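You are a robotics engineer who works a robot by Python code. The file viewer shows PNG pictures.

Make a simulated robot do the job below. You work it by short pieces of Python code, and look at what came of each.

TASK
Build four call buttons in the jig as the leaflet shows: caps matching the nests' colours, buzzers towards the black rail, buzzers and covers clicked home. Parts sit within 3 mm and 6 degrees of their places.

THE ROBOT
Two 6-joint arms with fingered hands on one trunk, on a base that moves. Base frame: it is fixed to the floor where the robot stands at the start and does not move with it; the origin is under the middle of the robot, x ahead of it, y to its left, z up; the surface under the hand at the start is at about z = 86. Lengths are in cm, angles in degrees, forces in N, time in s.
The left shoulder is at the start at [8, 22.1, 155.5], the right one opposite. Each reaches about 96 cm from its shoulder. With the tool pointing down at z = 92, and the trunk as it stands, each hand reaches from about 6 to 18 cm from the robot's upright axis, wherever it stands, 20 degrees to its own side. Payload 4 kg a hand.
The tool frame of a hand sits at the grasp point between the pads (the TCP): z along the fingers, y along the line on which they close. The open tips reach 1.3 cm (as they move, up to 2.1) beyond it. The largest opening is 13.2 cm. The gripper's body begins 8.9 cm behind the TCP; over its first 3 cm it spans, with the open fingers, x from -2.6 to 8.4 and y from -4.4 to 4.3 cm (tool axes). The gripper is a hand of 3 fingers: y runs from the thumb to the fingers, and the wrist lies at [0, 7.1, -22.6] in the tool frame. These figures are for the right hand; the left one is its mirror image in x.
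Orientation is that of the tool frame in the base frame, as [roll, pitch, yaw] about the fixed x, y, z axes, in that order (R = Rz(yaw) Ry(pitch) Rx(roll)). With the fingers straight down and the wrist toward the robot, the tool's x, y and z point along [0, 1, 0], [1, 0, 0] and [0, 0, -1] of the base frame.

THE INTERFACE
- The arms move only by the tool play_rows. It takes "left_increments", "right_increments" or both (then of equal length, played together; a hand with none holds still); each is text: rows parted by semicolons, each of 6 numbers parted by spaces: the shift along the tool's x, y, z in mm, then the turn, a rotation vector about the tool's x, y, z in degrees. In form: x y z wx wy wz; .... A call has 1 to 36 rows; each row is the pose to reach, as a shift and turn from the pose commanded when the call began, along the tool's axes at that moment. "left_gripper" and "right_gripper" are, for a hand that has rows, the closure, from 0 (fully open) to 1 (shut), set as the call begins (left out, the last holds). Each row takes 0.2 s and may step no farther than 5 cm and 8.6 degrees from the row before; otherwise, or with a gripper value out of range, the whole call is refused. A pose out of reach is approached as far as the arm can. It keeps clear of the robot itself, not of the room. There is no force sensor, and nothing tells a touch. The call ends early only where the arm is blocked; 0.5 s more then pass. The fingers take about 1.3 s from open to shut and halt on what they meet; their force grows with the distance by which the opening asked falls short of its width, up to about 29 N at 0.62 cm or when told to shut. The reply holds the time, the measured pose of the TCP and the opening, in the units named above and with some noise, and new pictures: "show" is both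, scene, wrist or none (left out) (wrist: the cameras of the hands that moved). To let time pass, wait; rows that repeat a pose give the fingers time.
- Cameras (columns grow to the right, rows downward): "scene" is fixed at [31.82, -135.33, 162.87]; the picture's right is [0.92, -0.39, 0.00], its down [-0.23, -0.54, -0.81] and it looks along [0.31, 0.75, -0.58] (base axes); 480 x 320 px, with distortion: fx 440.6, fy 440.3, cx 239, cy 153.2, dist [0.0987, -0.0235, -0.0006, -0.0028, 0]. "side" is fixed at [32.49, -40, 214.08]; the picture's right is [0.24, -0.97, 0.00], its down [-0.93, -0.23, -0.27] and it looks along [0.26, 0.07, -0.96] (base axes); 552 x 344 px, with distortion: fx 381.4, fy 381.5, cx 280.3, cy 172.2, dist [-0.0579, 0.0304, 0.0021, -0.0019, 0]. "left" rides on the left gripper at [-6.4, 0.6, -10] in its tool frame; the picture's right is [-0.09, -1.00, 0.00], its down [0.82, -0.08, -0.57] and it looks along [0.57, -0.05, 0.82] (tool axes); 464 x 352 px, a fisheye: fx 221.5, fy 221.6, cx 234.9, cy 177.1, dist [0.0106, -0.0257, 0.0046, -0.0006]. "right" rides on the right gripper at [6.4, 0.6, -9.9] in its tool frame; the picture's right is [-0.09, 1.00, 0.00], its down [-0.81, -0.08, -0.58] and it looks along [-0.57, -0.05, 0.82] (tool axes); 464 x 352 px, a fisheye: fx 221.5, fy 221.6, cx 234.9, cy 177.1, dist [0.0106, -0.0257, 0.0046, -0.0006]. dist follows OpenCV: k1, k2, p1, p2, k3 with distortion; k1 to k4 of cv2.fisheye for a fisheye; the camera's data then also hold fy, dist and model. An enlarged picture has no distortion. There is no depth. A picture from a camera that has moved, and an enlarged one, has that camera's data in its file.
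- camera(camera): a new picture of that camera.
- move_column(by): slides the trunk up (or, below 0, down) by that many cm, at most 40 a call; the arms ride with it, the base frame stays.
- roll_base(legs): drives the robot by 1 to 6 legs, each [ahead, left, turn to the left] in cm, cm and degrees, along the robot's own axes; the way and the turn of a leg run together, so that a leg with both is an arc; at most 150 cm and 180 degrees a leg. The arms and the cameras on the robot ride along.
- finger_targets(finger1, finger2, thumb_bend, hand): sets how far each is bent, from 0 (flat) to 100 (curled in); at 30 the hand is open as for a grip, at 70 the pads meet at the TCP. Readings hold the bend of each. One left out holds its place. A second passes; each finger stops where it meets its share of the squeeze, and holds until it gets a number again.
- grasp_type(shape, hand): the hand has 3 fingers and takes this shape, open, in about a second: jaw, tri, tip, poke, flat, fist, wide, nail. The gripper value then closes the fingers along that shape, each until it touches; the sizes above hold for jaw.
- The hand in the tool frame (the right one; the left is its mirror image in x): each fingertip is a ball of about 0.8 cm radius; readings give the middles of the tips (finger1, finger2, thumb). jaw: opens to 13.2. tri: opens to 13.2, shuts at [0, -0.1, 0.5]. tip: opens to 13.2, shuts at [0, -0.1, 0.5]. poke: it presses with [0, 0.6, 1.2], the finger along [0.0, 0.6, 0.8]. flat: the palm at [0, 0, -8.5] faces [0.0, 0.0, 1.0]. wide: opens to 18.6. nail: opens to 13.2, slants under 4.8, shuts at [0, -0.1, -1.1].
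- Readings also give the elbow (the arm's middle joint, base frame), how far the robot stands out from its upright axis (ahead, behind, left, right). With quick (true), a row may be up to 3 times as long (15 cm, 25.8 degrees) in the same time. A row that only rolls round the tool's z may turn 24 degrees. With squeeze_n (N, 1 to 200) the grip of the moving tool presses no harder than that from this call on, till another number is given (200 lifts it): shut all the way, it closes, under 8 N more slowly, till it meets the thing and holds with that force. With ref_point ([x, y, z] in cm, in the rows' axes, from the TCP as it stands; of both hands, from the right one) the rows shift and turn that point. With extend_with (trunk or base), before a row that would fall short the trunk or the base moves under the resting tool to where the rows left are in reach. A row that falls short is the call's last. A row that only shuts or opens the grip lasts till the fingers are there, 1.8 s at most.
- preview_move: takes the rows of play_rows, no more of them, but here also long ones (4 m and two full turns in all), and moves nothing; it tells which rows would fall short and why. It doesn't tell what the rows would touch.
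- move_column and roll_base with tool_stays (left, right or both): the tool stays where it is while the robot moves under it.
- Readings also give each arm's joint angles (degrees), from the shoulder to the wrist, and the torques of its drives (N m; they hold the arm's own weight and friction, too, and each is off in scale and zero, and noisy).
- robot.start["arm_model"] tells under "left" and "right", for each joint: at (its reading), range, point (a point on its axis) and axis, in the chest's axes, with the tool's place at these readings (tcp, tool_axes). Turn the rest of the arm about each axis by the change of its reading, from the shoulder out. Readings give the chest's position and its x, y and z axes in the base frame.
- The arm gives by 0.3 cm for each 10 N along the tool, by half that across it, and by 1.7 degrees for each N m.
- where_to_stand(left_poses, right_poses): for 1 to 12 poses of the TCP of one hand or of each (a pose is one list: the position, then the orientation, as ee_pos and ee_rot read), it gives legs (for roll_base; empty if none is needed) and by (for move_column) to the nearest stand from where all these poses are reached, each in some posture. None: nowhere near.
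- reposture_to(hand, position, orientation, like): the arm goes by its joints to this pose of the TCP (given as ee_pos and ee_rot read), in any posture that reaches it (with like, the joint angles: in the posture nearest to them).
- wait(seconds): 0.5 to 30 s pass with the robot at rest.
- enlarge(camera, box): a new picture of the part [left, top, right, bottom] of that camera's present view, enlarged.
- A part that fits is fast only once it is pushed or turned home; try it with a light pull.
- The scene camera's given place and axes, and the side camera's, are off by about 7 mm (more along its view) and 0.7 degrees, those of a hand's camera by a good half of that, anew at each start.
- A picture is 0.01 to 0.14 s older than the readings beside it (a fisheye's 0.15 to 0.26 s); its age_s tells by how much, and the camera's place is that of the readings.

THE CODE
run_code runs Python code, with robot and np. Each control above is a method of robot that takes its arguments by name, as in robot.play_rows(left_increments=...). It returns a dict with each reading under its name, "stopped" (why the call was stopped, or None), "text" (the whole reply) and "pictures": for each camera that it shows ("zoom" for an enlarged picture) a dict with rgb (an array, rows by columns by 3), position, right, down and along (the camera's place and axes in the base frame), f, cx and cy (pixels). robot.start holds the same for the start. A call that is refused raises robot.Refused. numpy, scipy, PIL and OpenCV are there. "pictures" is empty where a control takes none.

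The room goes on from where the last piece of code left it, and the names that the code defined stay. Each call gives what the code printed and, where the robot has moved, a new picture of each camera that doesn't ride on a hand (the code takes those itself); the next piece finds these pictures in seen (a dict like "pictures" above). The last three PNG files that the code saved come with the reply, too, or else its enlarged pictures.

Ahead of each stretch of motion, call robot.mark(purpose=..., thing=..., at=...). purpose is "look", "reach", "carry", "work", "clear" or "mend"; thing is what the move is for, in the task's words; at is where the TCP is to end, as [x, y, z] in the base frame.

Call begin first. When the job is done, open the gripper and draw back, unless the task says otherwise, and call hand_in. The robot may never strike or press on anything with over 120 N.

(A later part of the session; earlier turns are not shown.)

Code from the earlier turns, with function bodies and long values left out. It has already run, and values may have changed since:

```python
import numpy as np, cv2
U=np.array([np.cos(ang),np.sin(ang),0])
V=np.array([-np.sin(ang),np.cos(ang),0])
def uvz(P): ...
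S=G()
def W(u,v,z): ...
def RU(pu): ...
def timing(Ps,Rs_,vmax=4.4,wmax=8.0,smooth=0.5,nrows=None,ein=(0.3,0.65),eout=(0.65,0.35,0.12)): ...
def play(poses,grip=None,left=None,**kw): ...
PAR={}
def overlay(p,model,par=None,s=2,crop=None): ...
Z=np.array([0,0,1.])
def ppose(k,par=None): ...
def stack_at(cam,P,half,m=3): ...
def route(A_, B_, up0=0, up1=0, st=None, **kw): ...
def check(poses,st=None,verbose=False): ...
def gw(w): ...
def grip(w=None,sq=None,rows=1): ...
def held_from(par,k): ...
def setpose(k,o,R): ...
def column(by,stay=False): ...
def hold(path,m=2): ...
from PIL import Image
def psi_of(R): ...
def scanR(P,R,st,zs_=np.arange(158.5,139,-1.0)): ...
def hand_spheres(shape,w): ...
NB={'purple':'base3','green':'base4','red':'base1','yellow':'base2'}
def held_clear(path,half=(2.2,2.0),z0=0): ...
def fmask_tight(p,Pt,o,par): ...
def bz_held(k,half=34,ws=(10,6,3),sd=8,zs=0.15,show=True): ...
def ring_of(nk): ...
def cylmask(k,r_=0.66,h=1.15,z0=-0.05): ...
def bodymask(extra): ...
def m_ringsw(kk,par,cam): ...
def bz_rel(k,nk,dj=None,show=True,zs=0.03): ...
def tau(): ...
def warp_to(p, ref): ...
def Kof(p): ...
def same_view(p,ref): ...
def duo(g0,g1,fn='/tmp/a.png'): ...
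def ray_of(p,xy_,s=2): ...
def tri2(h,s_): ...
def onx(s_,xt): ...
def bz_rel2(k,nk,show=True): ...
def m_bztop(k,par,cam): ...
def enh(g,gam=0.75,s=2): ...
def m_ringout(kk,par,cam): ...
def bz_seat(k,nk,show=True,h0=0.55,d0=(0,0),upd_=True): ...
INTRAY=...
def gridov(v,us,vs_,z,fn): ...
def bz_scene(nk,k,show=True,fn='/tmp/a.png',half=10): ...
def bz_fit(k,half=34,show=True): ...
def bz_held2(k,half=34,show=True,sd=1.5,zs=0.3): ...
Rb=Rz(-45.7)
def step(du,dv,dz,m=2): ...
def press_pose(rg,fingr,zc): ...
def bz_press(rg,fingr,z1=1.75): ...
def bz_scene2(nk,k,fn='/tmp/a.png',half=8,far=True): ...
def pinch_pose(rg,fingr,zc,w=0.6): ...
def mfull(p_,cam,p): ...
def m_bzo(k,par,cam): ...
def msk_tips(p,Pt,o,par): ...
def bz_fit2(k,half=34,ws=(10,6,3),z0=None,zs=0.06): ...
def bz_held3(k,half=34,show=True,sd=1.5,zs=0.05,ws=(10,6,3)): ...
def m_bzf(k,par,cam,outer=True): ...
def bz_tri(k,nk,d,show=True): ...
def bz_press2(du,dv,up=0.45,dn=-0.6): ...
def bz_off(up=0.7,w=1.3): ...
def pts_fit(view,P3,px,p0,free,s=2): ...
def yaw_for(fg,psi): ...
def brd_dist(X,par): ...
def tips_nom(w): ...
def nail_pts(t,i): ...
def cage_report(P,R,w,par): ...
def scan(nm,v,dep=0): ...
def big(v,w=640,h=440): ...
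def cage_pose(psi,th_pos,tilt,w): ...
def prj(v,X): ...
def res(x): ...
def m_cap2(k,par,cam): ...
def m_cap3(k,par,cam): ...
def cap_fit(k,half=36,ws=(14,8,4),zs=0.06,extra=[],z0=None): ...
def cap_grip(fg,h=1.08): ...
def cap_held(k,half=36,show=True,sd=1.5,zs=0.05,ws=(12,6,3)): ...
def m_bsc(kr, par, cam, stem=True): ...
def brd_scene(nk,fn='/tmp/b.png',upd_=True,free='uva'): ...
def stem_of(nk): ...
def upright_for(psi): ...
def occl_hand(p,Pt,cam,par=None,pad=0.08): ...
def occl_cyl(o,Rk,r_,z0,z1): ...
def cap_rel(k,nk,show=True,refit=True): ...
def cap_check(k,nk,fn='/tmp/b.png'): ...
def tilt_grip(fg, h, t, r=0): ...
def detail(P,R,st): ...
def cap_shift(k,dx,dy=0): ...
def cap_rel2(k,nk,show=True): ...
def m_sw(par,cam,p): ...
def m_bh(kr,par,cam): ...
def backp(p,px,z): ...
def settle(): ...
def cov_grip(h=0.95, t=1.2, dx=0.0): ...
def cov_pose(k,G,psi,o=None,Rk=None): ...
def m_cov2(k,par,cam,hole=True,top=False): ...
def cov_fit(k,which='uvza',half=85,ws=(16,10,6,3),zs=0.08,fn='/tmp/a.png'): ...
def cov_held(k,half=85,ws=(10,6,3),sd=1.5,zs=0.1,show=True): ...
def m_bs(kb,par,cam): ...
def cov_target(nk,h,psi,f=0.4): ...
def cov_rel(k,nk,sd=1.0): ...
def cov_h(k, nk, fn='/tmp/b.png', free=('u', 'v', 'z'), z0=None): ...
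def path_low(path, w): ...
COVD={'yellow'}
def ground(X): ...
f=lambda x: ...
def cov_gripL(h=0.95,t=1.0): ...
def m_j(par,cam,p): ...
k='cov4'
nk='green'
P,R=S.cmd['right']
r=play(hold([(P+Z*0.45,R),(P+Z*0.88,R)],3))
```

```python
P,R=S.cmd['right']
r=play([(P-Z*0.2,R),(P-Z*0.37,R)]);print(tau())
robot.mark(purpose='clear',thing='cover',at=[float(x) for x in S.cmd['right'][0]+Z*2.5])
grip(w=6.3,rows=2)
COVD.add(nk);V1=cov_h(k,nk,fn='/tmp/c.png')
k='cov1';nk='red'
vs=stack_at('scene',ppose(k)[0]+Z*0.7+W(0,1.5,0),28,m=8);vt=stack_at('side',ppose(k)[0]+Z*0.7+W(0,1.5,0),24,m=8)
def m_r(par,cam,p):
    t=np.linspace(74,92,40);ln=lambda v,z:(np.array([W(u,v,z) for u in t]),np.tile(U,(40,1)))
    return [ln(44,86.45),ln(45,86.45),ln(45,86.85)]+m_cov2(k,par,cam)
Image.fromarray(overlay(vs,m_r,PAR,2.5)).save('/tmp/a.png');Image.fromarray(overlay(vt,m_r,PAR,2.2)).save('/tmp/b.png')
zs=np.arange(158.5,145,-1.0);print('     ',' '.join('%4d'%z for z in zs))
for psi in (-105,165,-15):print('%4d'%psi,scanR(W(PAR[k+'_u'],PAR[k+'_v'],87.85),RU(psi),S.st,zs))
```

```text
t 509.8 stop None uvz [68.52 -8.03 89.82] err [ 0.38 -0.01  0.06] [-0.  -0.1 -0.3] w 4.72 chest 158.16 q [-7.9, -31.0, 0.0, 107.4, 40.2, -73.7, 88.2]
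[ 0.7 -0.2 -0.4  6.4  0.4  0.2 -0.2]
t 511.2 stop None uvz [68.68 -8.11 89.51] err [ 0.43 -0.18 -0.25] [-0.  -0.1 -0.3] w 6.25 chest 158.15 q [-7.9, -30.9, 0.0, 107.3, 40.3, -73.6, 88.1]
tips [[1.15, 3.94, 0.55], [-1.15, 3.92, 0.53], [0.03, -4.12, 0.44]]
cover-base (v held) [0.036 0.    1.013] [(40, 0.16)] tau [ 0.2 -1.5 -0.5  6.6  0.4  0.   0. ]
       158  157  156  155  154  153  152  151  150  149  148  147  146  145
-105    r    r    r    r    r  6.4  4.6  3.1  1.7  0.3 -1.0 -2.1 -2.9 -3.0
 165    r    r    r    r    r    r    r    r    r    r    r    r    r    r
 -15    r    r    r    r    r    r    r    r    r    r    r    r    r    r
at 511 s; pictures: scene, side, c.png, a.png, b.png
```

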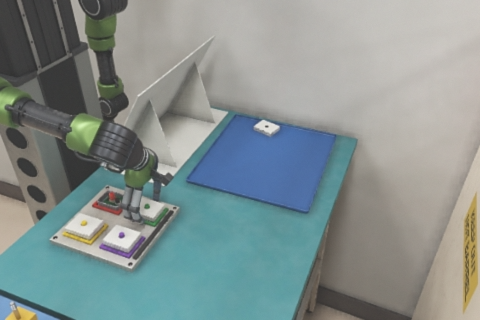

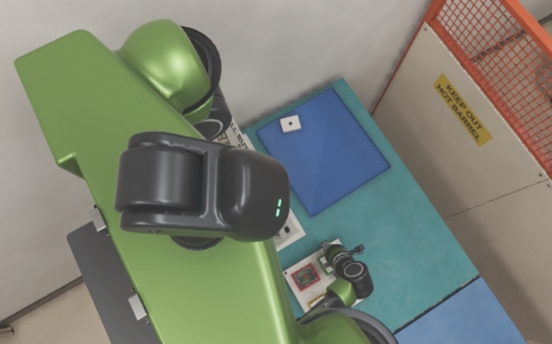

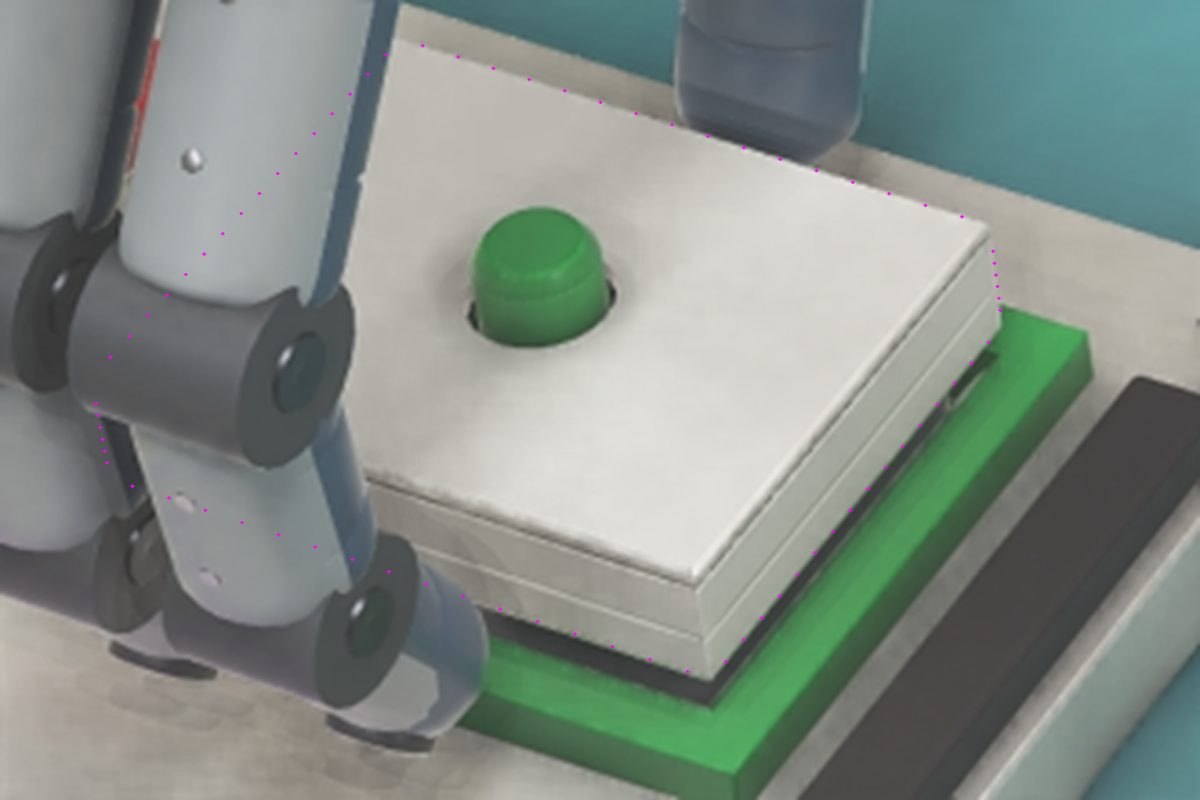

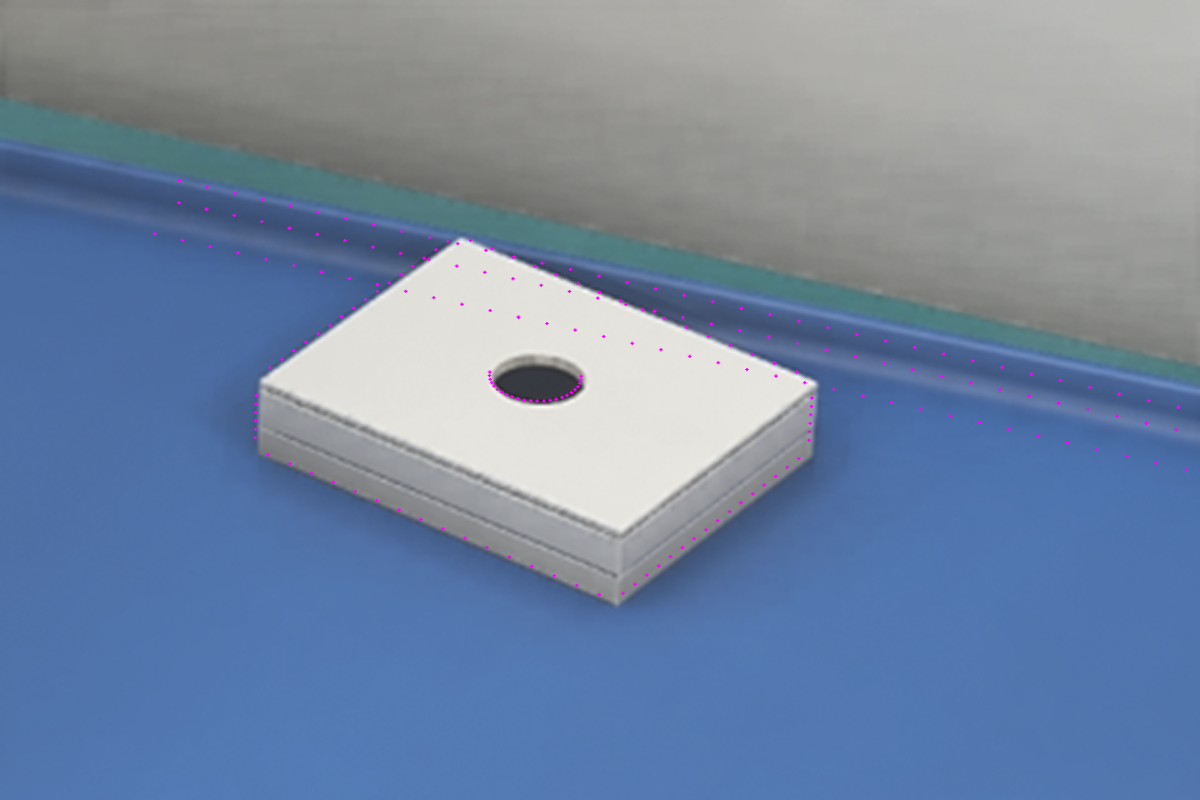

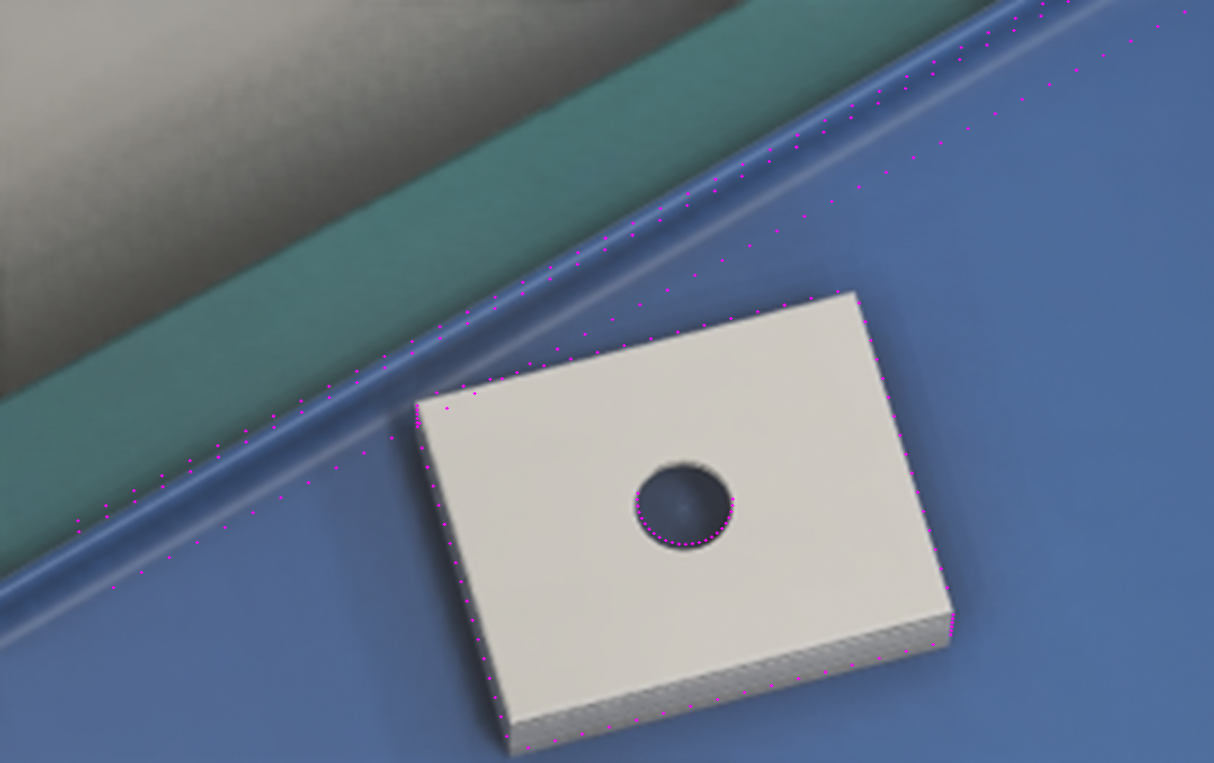

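```python
PAR[k+'_u']+=0.04;PAR[k+'_v']-=0.03
G=cov_grip(0.98,1.2);Bk=cov_pose(k,G,-105);print(uvz(Bk[0]),psi_of(Bk[1]))
S.st=(*S.st[:3],S.r['chest position'][2]);zt=153.3;dz=S.st[3]-zt
H=(Bk[0]+Z*(2.0+dz)+W(-0.35,-0.6,0),Bk[1])
path=timing(*route(S.cmd['right'],H,3.2,0,zmin=91.2,wtilt=0.4),vmax=4.4,wmax=7.8,ein=(0.2,0.4,0.7),eout=(0.7,0.45,0.25,0.1))
Q=check(path,verbose=True);print(path_low(path,6.3));check([(H[0]-Z*dz,H[1])],(*S.st[:3],zt));check([Bk],(*S.st[:3],zt))
Hs=hand_spheres('jaw',6.0);print('wall',[round(float((48.7-(P+Hs[:,:3]@R.T)@V-Hs[:,3]).min()),2) for P,R in path[-4:]+[Bk]])
r2=robot.camera(camera='side');r1=robot.camera(camera='scene')
def m_w(par,cam,p):
    t=np.linspace(-40,140,120);ln=lambda v,z:(np.array([W(u,v,z) for u in t]),np.tile(U,(120,1)))
    return [ln(48.7,0),ln(48.7,8),ln(47.0,85.95)]
Image.fromarray(overlay(dict(r1['pictures']['scene'],cam='scene'),m_w,PAR,2.5)).save('/tmp/a.png');Image.fromarray(overlay(dict(r2['pictures']['side'],cam='side'),m_w,PAR,2.2)).save('/tmp/b.png')
```

```text
[81.51584267 40.56156496 87.85990569] -104.89639023651016
0 [68.3 -8.2 90.6] [ -7. -32. 109.  40. -75.  88.] c10.9 w50.6 s5.0 low88.2 tilt1
1 [68.6 -7.7 92.2] [ -9. -32. 112.  40. -77.  91.] c10.2 w50.1 s5.4 low89.8 tilt1
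2 [69.9 -5.6 93.8] [-14. -30. 114.  39. -76.  97.] c9.0 w48.1 s6.7 low91.4 tilt0
3 [72.1 -2.  94.6] [-21. -25. 112.  39. -74. 105.] c8.4 w44.5 s8.1 low92.2 tilt0
4 [74.2  1.7 94.8] [-27. -20. 109.  38. -72. 111.] c8.7 w40.8 s9.0 low92.3 tilt0
5 [76.4  5.5 94.7] [-31. -14. 104.  37. -71. 116.] c9.1 w37.1 s10.0 low92.3 tilt1
6 [78.5  9.2 94.6] [-35.  -8.  99.  35. -69. 120.] c8.5 w33.3 s11.2 low92.2 tilt1
7 [80.4 13.1 94.6] [-38.  -2.  93.  34. -67. 124.] c7.4 w29.5 s12.7 low92.1 tilt2
8 [82.  17.  94.7] [-41.   4.  86.  32. -65. 128.] c5.7 w25.5 s13.9 low92.2 tilt2
9 [83.2 21.1 94.8] [-44.  10.  79.  30. -62. 132.] c4.8 w21.4 s14.5 low92.3 tilt3
10 [83.9 25.4 95. ] [-48.  16.  71.  28. -58. 137.] c4.4 w17.1 s15.1 low92.5 tilt3
11 [83.9 29.6 95.1] [-51.  22.  63.  25. -54. 142.] c4.6 w12.9 s15.5 low92.6 tilt3
12 [83.2 33.9 95. ] [-55.  27.  54.  22. -48. 148.] c5.6 w8.6 s15.8 low92.6 tilt3
13 [82.4 36.8 94.9] [-58.  31.  47.  18. -43. 152.] c6.8 w5.8 s15.9 low92.5 tilt2
14 [81.7 38.6 94.8] [-60.  34.  42.  16. -40. 155.] c7.6 w4.0 s15.9 low92.4 tilt1
15 [81.3 39.6 94.7] [-61.  36.  39.  15. -38. 157.] c8.1 w3.0 s15.9 low92.3 tilt1
16 [81.2 40.  94.7] [-62.  37.  38.  14. -37. 158.] c8.2 w2.6 s15.9 low92.3 tilt1
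17 rows; leaflet 4.4 wall 2.6 self 5.0 jmargin 14.0 J4min 38 low 88.2 tilt 3 dq 9
[0.7 2.3 1.9 3.4 4.9 5.2 5.  5.  5.1 5.2 5.4 5.4 5.4 5.2 5.1 5.1 5.1]
1 rows; leaflet 4.1 wall 2.6 self 15.9 jmargin 14.0 J4min 38 low 87.5 tilt 1 dq 0
1 rows; leaflet 7.3 wall 2.0 self 16.9 jmargin 13.3 J4min 15 low 85.5 tilt 1 dq 0
wall [4.4, 2.63, 1.65, 1.26, 0.67]
at 511 s; pictures: a.png, b.png
```

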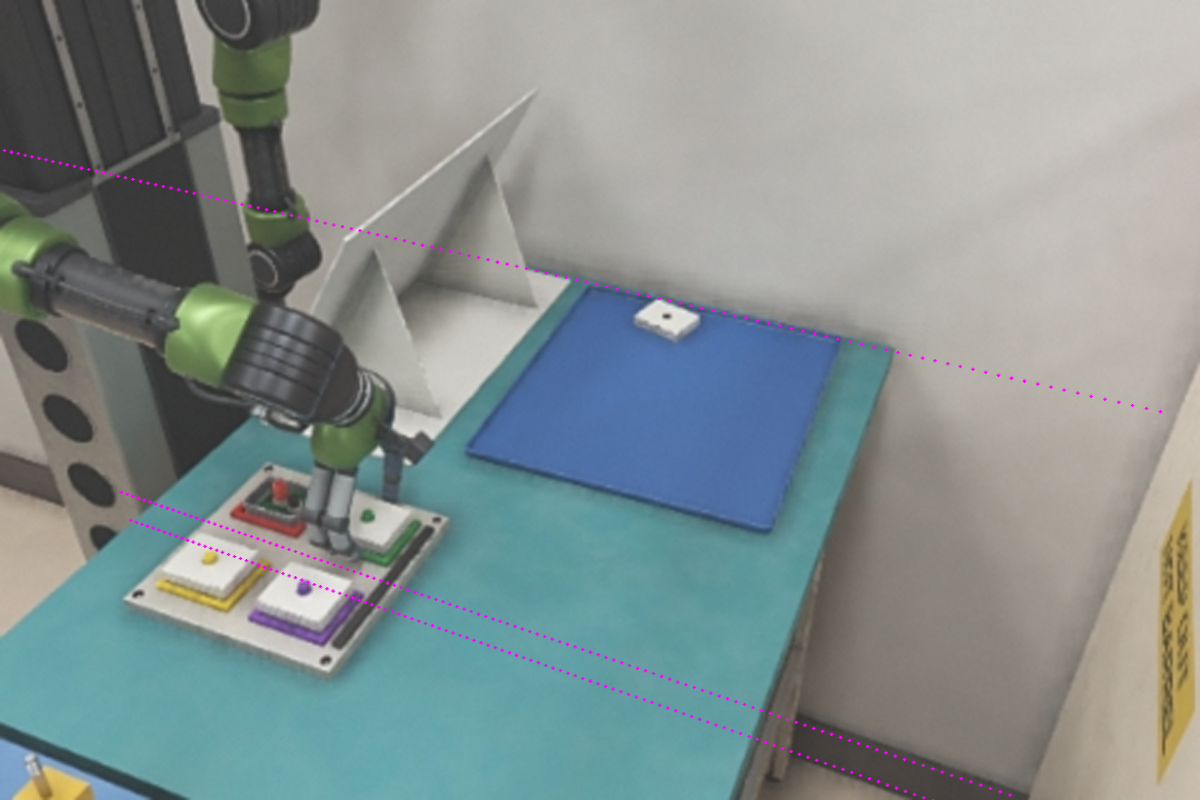

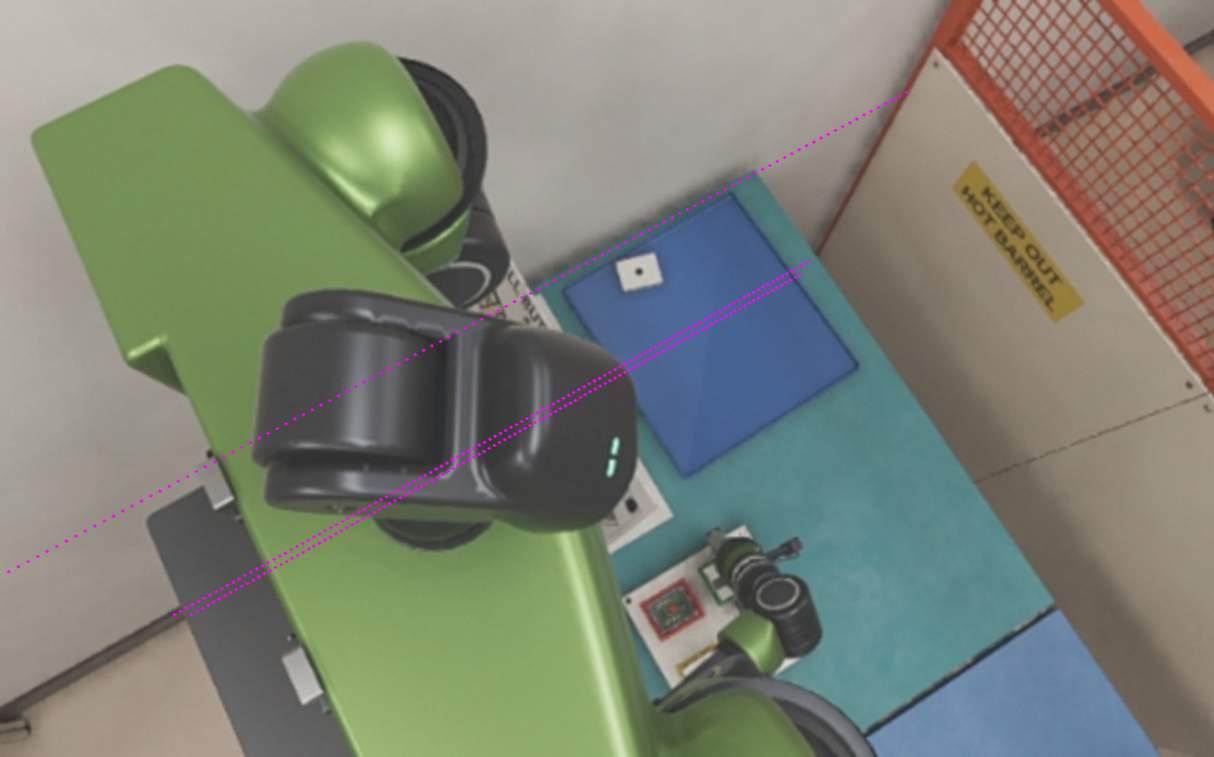

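```python
zt=153.0;dz=S.st[3]-zt
H=(Bk[0]+Z*(2.0+dz)+W(-0.35,-0.6,0),Bk[1])
path=timing(*route(S.cmd['right'],H,3.2,0,zmin=91.2,wtilt=0.4),vmax=4.4,wmax=7.8,ein=(0.2,0.4,0.7),eout=(0.7,0.45,0.25,0.1))
Q=check(path);check([(H[0]-Z*dz,H[1])],(*S.st[:3],zt))
robot.mark(purpose='reach',thing='cover',at=[float(x) for x in Bk[0]])
play(path[:4],squeeze_n=8) if False else None
play(path,squeeze_n=8);column(-dz);S.st=(*S.st[:3],S.r['chest position'][2])
a=cov_fit(k,zs=0.3,half=100);print(S.r['right_fingertips'],tau())
vs=stack_at('scene',ppose(k)[0]+Z*2.5+W(0,1.5,0),34,m=6);Image.fromarray(vs['rgb']).resize((1200,800),Image.LANCZOS).save('/tmp/b.png')
```

```text
17 rows; leaflet 4.4 wall 2.6 self 5.0 jmargin 13.6 J4min 39 low 88.2 tilt 3 dq 9
1 rows; leaflet 3.7 wall 2.6 self 15.9 jmargin 13.6 J4min 39 low 87.5 tilt 1 dq 0
t 515.8 stop None uvz [81.38 40.11 94.99] err [ 0.25 -0.05 -0.02] [-0.1  0.2  0.1] w 6.25 chest 158.15 q [-61.3, 37.2, 0.0, 37.2, 14.3, -37.3, 157.8]
t 517.2 stop None uvz [81.52 40.05 89.75] err [ 0.31 -0.19 -0.11] [-0.1  0.2  0.1] w 6.25 chest 153.13 q [-61.3, 37.3, 0.0, 36.9, 14.4, -37.1, 157.6]
[81.166 40.326 86.457] a -15.0 [(95, 0.3)] tips [[1.25, -4.3, 2.94], [-1.05, -4.28, 2.97], [0.11, 3.76, 2.86]] in tool [-0.08 -0.43  3.39] want [ 0.   -0.02  1.41]
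[[1.15, 3.94, 0.55], [-1.15, 3.92, 0.53], [0.03, -4.12, 0.44]] [ 0.4 19.3 -0.4  6.8  0.1  0.5 -0. ]
at 517 s; pictures: scene, side, a.png, b.png
```

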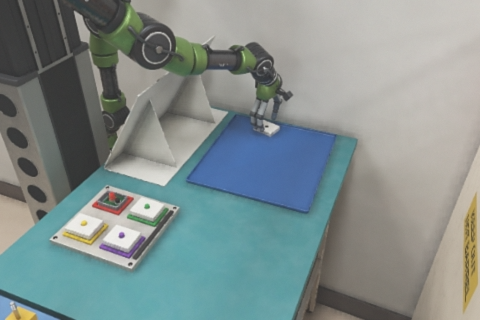

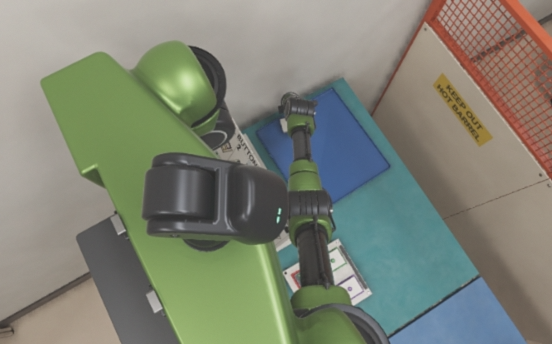

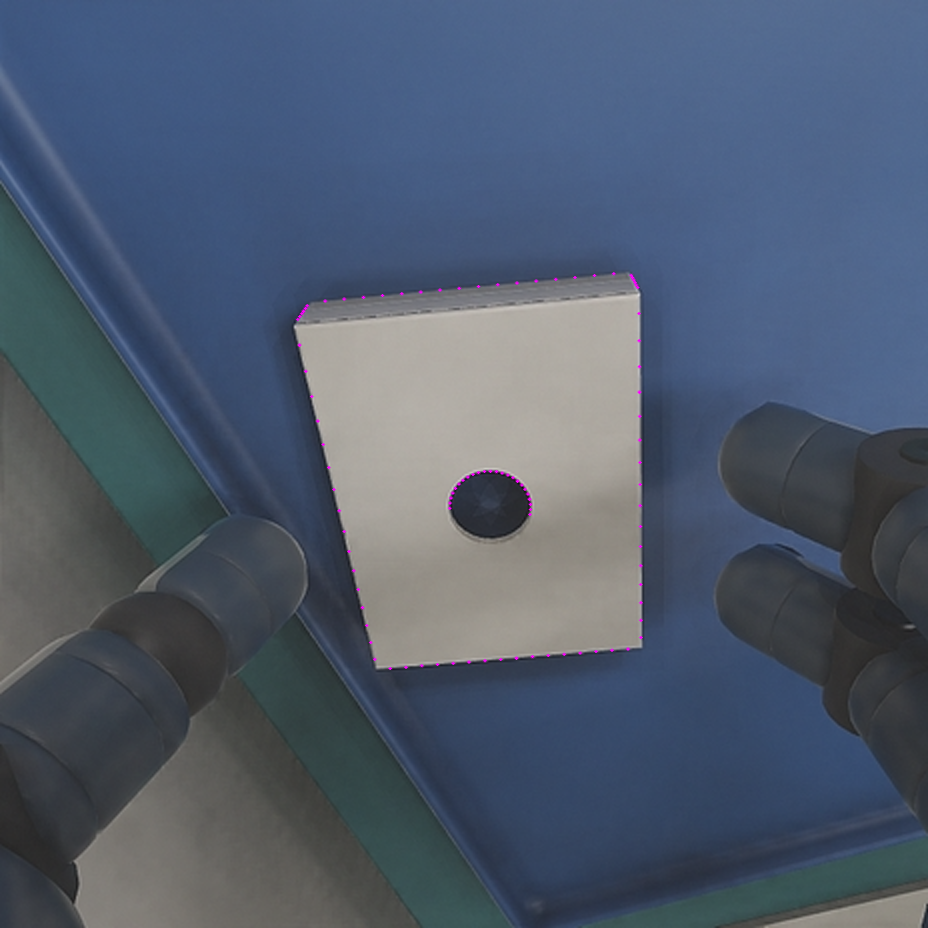

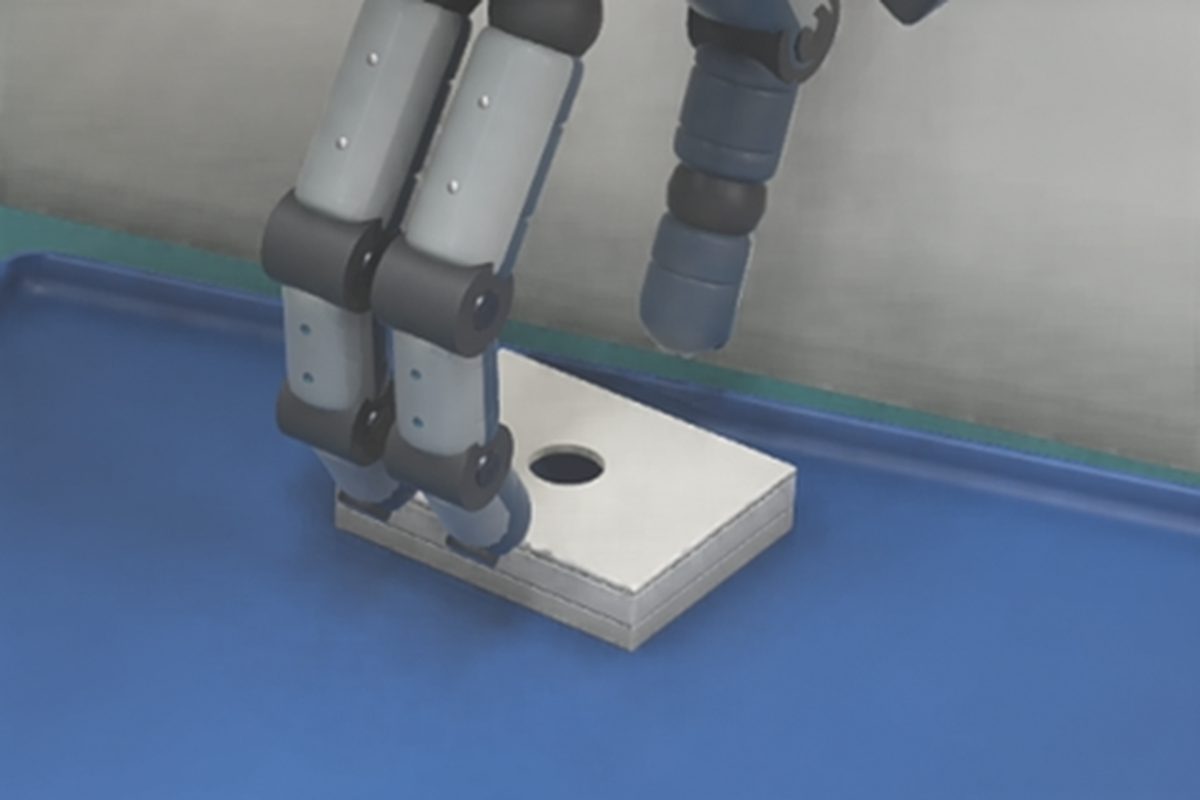

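```python
P,R=S.cmd['right'];e=W(np.cos(np.radians(-105)),np.sin(np.radians(-105)),0)
path=[(P-Z*z+e*s,R) for z,s in ((0.45,0.0),(1.1,0.1),(1.42,0.45),(1.62,0.9),(1.85,1.2),(2.03,1.25))];check(path)
play(hold(path,3))
o,Rk=ppose(k);setpose(k,o+e*0.5,Rk)
a=cov_fit(k,zs=0.2,half=90);print(S.r['right_fingertips'],tau());S.held=held_from(PAR,k)
vs=stack_at('scene',ppose(k)[0]+Z*1.5+W(0,1.0,0),30,m=6);Image.fromarray(vs['rgb']).resize((1200,800),Image.LANCZOS).save('/tmp/b.png')
```

```text
6 rows; leaflet 3.1 wall 2.6 self 15.8 jmargin 14.3 J4min 34 low 85.4 tilt 1 dq 2
t 519.0 stop None uvz [81.22 38.85 87.85] err [ 0.33 -0.2   0.02] [-0.1 -0.  -0. ] w 6.25 chest 153.13 q [-60.9, 36.0, 0.0, 35.6, 15.7, -34.6, 155.9]
[80.923 39.366 86.408] a -15.26 [(92, 0.29)] tips [[1.25, -4.55, 0.95], [-1.05, -4.54, 0.97], [0.09, 3.5, 0.9]] in tool [-0.08 -0.64  1.41] want [ 0.   -0.02  1.41]
[[1.15, 3.94, 0.55], [-1.15, 3.92, 0.53], [0.03, -4.12, 0.44]] [ 0.  16.3 -0.3  5.8  0.1  0.1  0.1]
at 519 s; pictures: scene, side, a.png, b.png
```

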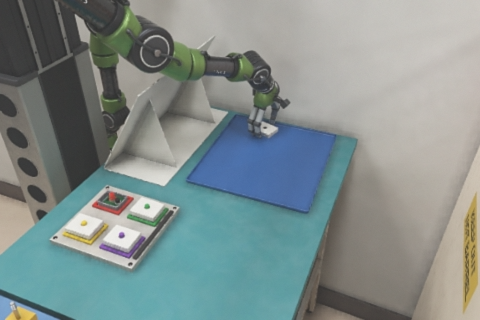

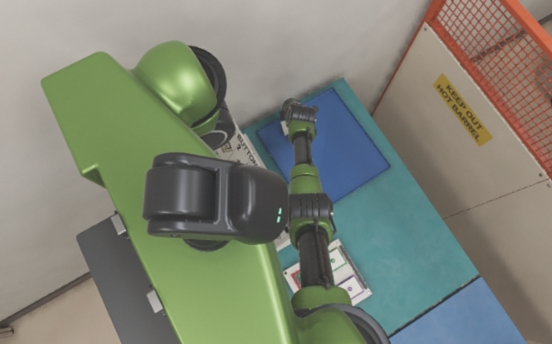

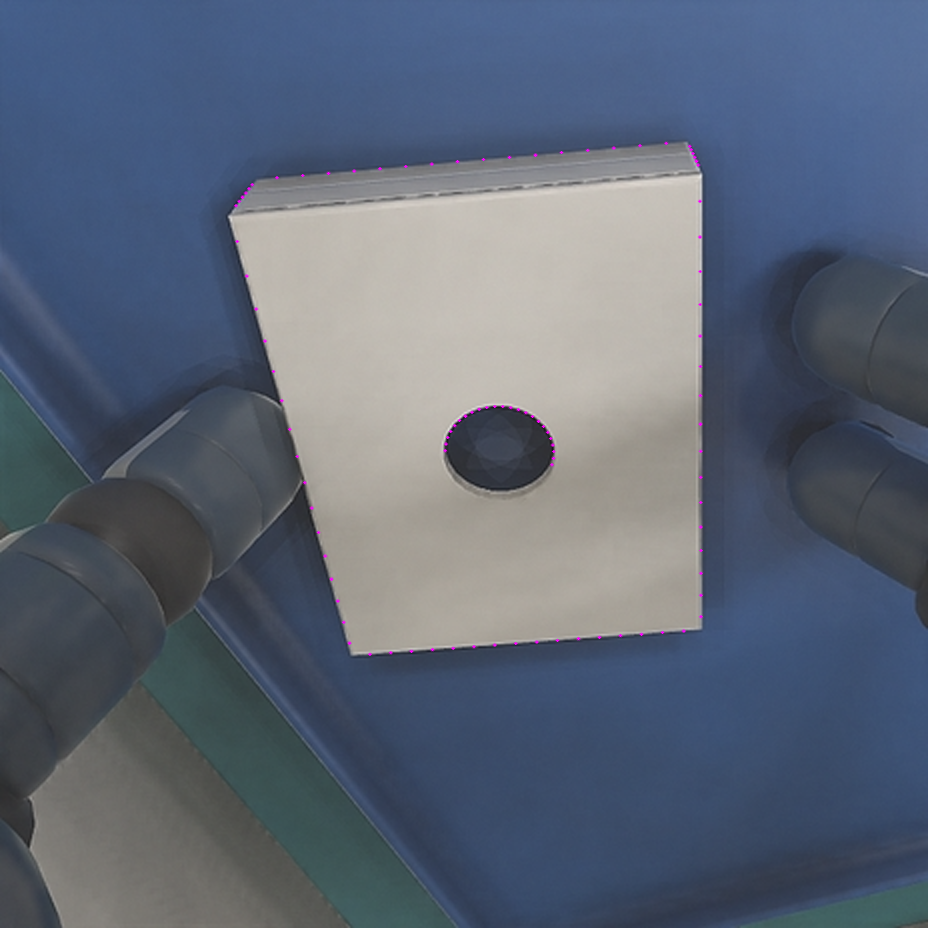

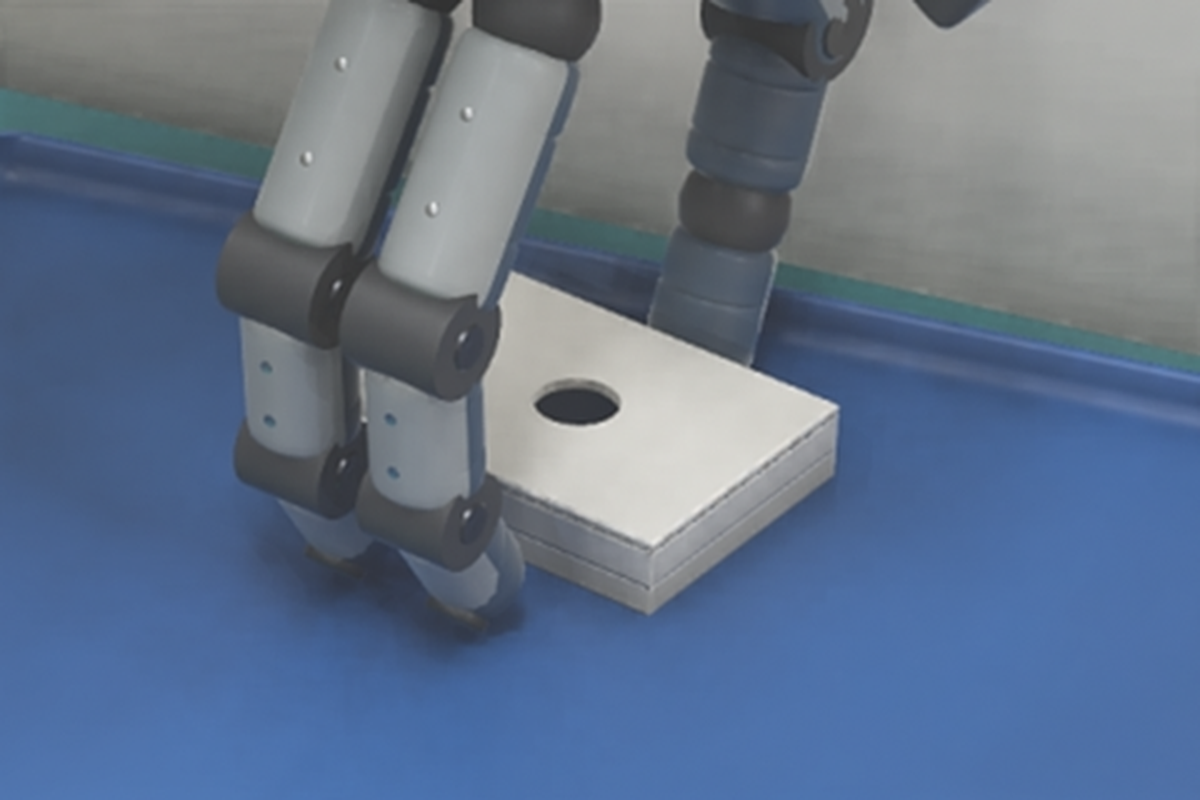

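```python
grip(w=3.6,sq=3,rows=2);y=(S.r['right_fingertips'][0][1]+S.r['right_fingertips'][2][1])/2;S.held=(np.array([S.held[0][0],y,S.held[0][2]]),S.held[1]);cov_held(k,ws=(24,16,10,6,3));print(tau())
up=2.5;st2=(*S.st[:3],S.st[3]+up);A_=(S.cmd['right'][0]+Z*up,S.cmd['right'][1])
B=cov_target(nk,2.4,-90);B=(B[0]+W(-0.2,-0.12,0),B[1])
path=timing(*route(S.cmd['right'],B,1.8,2.3,zmin=89.8,wtilt=0.8),vmax=4.3,wmax=7.0,ein=(0.15,0.35,0.7),eout=(0.7,0.4,0.25,0.15,0.08))
Q=check(path,verbose=True);print(held_clear(path,(3.26,2.56)))
print([ (Rb.T@(P+R@S.held[0]-ppose(NB[nk])[0])).round(2).tolist() for P,R in path[-7:]])
```

```text
t 520.2 stop None uvz [81.28 38.88 87.89] err [ 0.39 -0.23  0.06] [-0.  -0.1  0.1] w 4.71 chest 153.13 q [-61.0, 36.0, 0.0, 35.8, 15.7, -34.6, 155.9]
tips [[1.24, 3.06, 0.51], [-1.15, 3.09, 0.58], [-0.01, -3.4, 0.36]]
[(85, 0.24)] held [-0.11  -0.11   1.455] change [-0.032  0.06   0.047] [ 0.29 -0.05  0.49] tips [[1.39, -3.13, 1.02], [-1.0, -3.19, 0.96], [0.06, 3.32, 1.01]] rx,ry 0.4 0.0
[ 0.4 15.9 -0.2  5.2 -0.1 -0.1  0. ]
0 [81.1 38.6 88.4] [-61.  34.  39.  15. -37. 157.] c3.0 w4.0 s15.8 low86.0 tilt1
1 [81.8 38.  89.4] [-60.  33.  43.  16. -40. 156.] c2.7 w4.6 s15.8 low87.0 tilt1
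2 [83.8 36.3 90.6] [-57.  32.  48.  18. -45. 152.] c2.7 w6.2 s16.2 low88.2 tilt2
3 [86.4 33.4 91.7] [-52.  30.  53.  23. -50. 146.] c3.0 w9.1 s16.6 low89.2 tilt3
4 [88.3 29.9 92.5] [-48.  26.  60.  27. -56. 140.] c3.5 w12.7 s16.8 low90.0 tilt4
5 [88.9 25.9 92.9] [-44.  21.  68.  30. -61. 135.] c4.1 w16.7 s16.4 low90.4 tilt3
6 [88.  21.9 92.9] [-41.  15.  77.  31. -65. 131.] c4.7 w20.6 s15.7 low90.4 tilt3
7 [86.  18.4 92.7] [-39.   9.  85.  32. -67. 128.] c5.3 w24.2 s14.7 low90.2 tilt2
8 [83.5 15.2 92.4] [-38.   2.  92.  32. -69. 127.] c5.9 w27.4 s13.8 low90.0 tilt1
9 [80.7 12.2 92.3] [-37.  -4.  99.  33. -70. 125.] c7.0 w30.4 s12.2 low89.9 tilt0
10 [77.8  9.3 92.2] [-37. -10. 105.  33. -70. 124.] c7.3 w33.2 s10.9 low89.8 tilt0
11 [74.8  6.5 92.2] [-35. -16. 110.  34. -70. 122.] c6.8 w36.1 s10.3 low89.8 tilt0
12 [71.8  3.7 92.3] [-34. -22. 115.  35. -70. 119.] c5.7 w38.9 s10.4 low89.9 tilt0
13 [68.9  0.9 92.5] [-32. -29. 119.  36. -70. 115.] c4.8 w41.7 s10.8 low90.1 tilt0
14 [65.8 -1.9 92.7] [-29. -35. 123.  37. -70. 111.] c4.5 w44.4 s10.4 low90.3 tilt0
15 [62.7 -4.5 93. ] [-26. -41. 126.  38. -70. 106.] c4.7 w47.0 s9.9 low90.6 tilt0
16 [60.5 -6.4 93.1] [-23. -46. 128.  39. -70. 103.] c5.5 w48.8 s9.4 low90.7 tilt0
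17 [59.3 -7.3 92.8] [-21. -48. 128.  39. -69. 100.] c6.2 w49.8 s9.1 low90.4 tilt1
18 [58.7 -7.8 92.1] [-21. -49. 127.  39. -69.  98.] c6.6 w50.2 s8.9 low89.7 tilt1
19 [58.5 -8.  91.5] [-20. -49. 126.  39. -68.  97.] c6.7 w50.4 s8.9 low89.1 tilt1
20 [58.4 -8.  91.2] [-20. -49. 125.  40. -68.  97.] c6.8 w50.5 s8.8 low88.8 tilt1
21 rows; leaflet 2.7 wall 4.0 self 8.8 jmargin 15.4 J4min 39 low 86.0 tilt 4 dq 9
[-1.2 -0.1  1.1  2.   2.8  3.2  3.2  3.   2.8  2.7  2.6  2.7  2.9  4.4
  2.9  0.9  1.1  0.8  0.1 -0.4 -0.7]
[[7.26, 6.13, 3.85], [4.17, 3.45, 4.12], [1.96, 1.63, 4.27], [0.71, 0.63, 3.95], [0.13, 0.18, 3.25], [-0.1, 0.01, 2.7], [-0.2, -0.07, 2.4]]
at 520 s; pictures: scene, side, a.png
```

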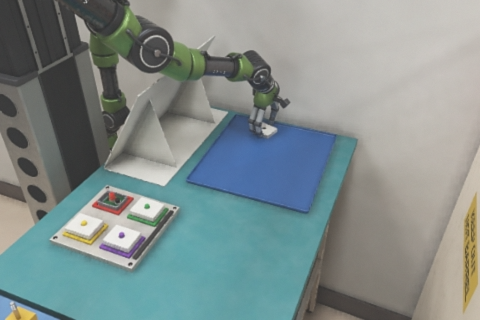

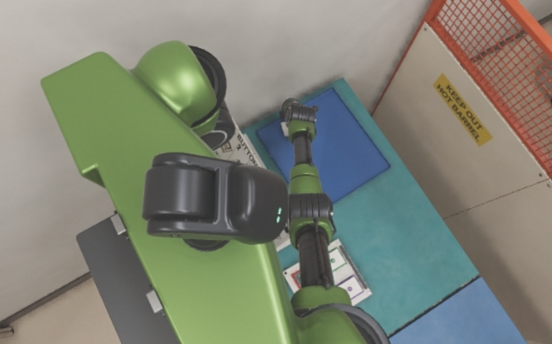

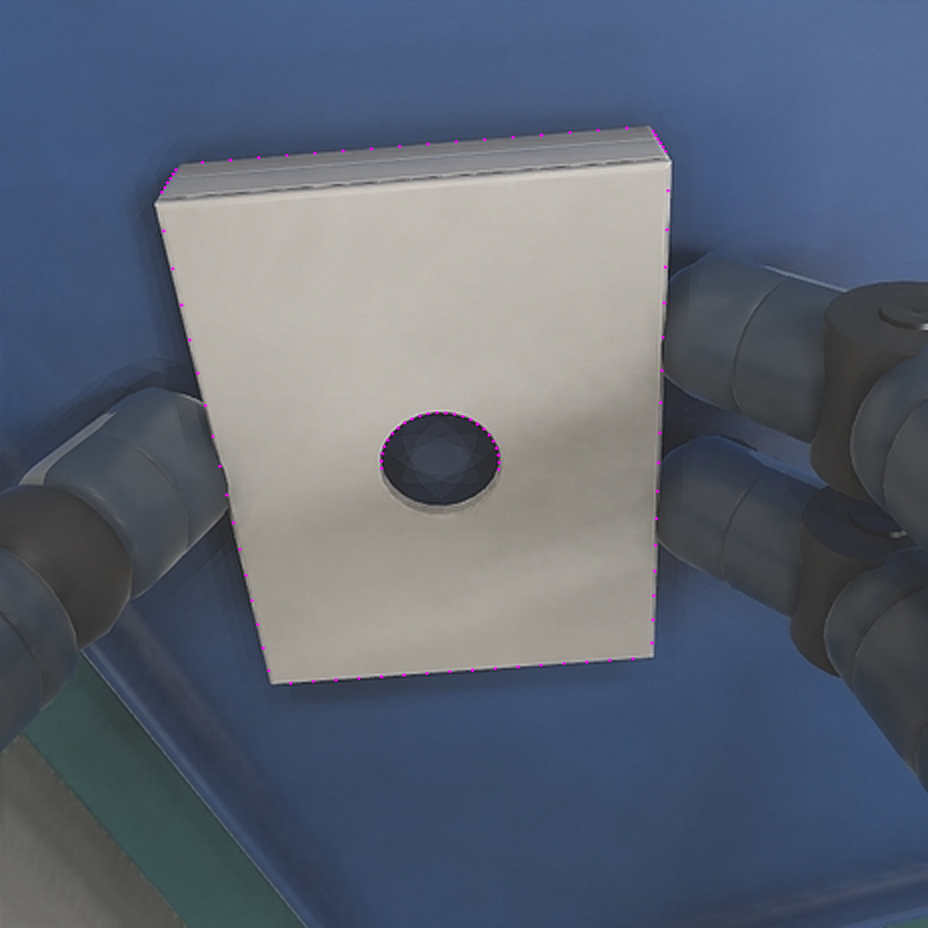

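```python
path=timing(*route(S.cmd['right'],B,1.8,2.6,zmin=90.2,wtilt=0.8),vmax=4.3,wmax=7.0,ein=(0.15,0.35,0.7),eout=(0.7,0.4,0.25,0.15,0.08))
Q=check(path);print(held_clear(path,(3.26,2.56)),path_low(path,4.8))
robot.mark(purpose='carry',thing='cover',at=[float(x) for x in B[0]-Z*1.4])
play(hold(path,4));INTRAY.remove(k);print(S.r['right_fingertips'])
if S.r['right_width']>4.5: cov_held(k,ws=(24,16,10,6,3),show=False);d,rv=cov_rel(k,nk)
```

```text
21 rows; leaflet 2.7 wall 4.0 self 8.8 jmargin 15.4 J4min 39 low 86.0 tilt 4 dq 9
[-1.2 -0.1  1.1  2.2  3.   3.5  3.5  3.4  3.2  3.1  3.   3.1  3.3  4.8
  3.2  1.3  1.4  1.   0.2 -0.4 -0.7] [-1.3 -0.2  1.   2.2  3.1  3.6  3.6  3.4  3.2  3.1  3.   3.1  3.2  3.
  1.8  2.9  1.4  2.6  1.7  1.1  0.8]
t 526.0 stop None uvz [58.57 -7.96 91.21] err [ 0.19 -0.1  -0.04] [ 0.  -0.2  0.1] w 4.67 chest 153.06 q [-21.1, -48.2, 0.0, 125.3, 39.4, -67.4, 97.8]
[[1.24, 3.06, 0.51], [-1.15, 3.09, 0.58], [-0.01, -3.4, 0.36]]
[(82, 0.14)] held [-0.068 -0.096  1.515] change [0.042 0.013 0.06 ] [-0.59  1.24 -0.36] tips [[1.35, -3.13, 1.02], [-1.04, -3.18, 1.01], [0.06, 3.32, 1.1]] rx,ry -0.5 -1.2
jig shift {'ju': -0.085, 'jv': 0.05, 'jz': -0.072} [(93, 0.32)]
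hand only [-0.074 -0.139  2.411] [(84, 0.11)]
scene (z kept) [ 0.09  -0.16   2.411] [(62, 0.49)]
views differ: scene taken
[(57, 0.48)] COVER-BASE [ 0.09  -0.16   2.411] rot [-0.75 -1.2   0.58] cap-base [0.001 0.121] tau [-0.  -5.4 -0.5  6.4  0.3  0.2  0. ]
held [-0.069 -0.092  1.517] change [-0.001  0.004  0.002] [-0.24 -0.01 -0.14] tips [[1.35, -3.13, 1.01], [-1.04, -3.18, 1.0], [0.07, 3.32, 1.12]]
at 526 s; pictures: scene, side, a.png, b.png
```

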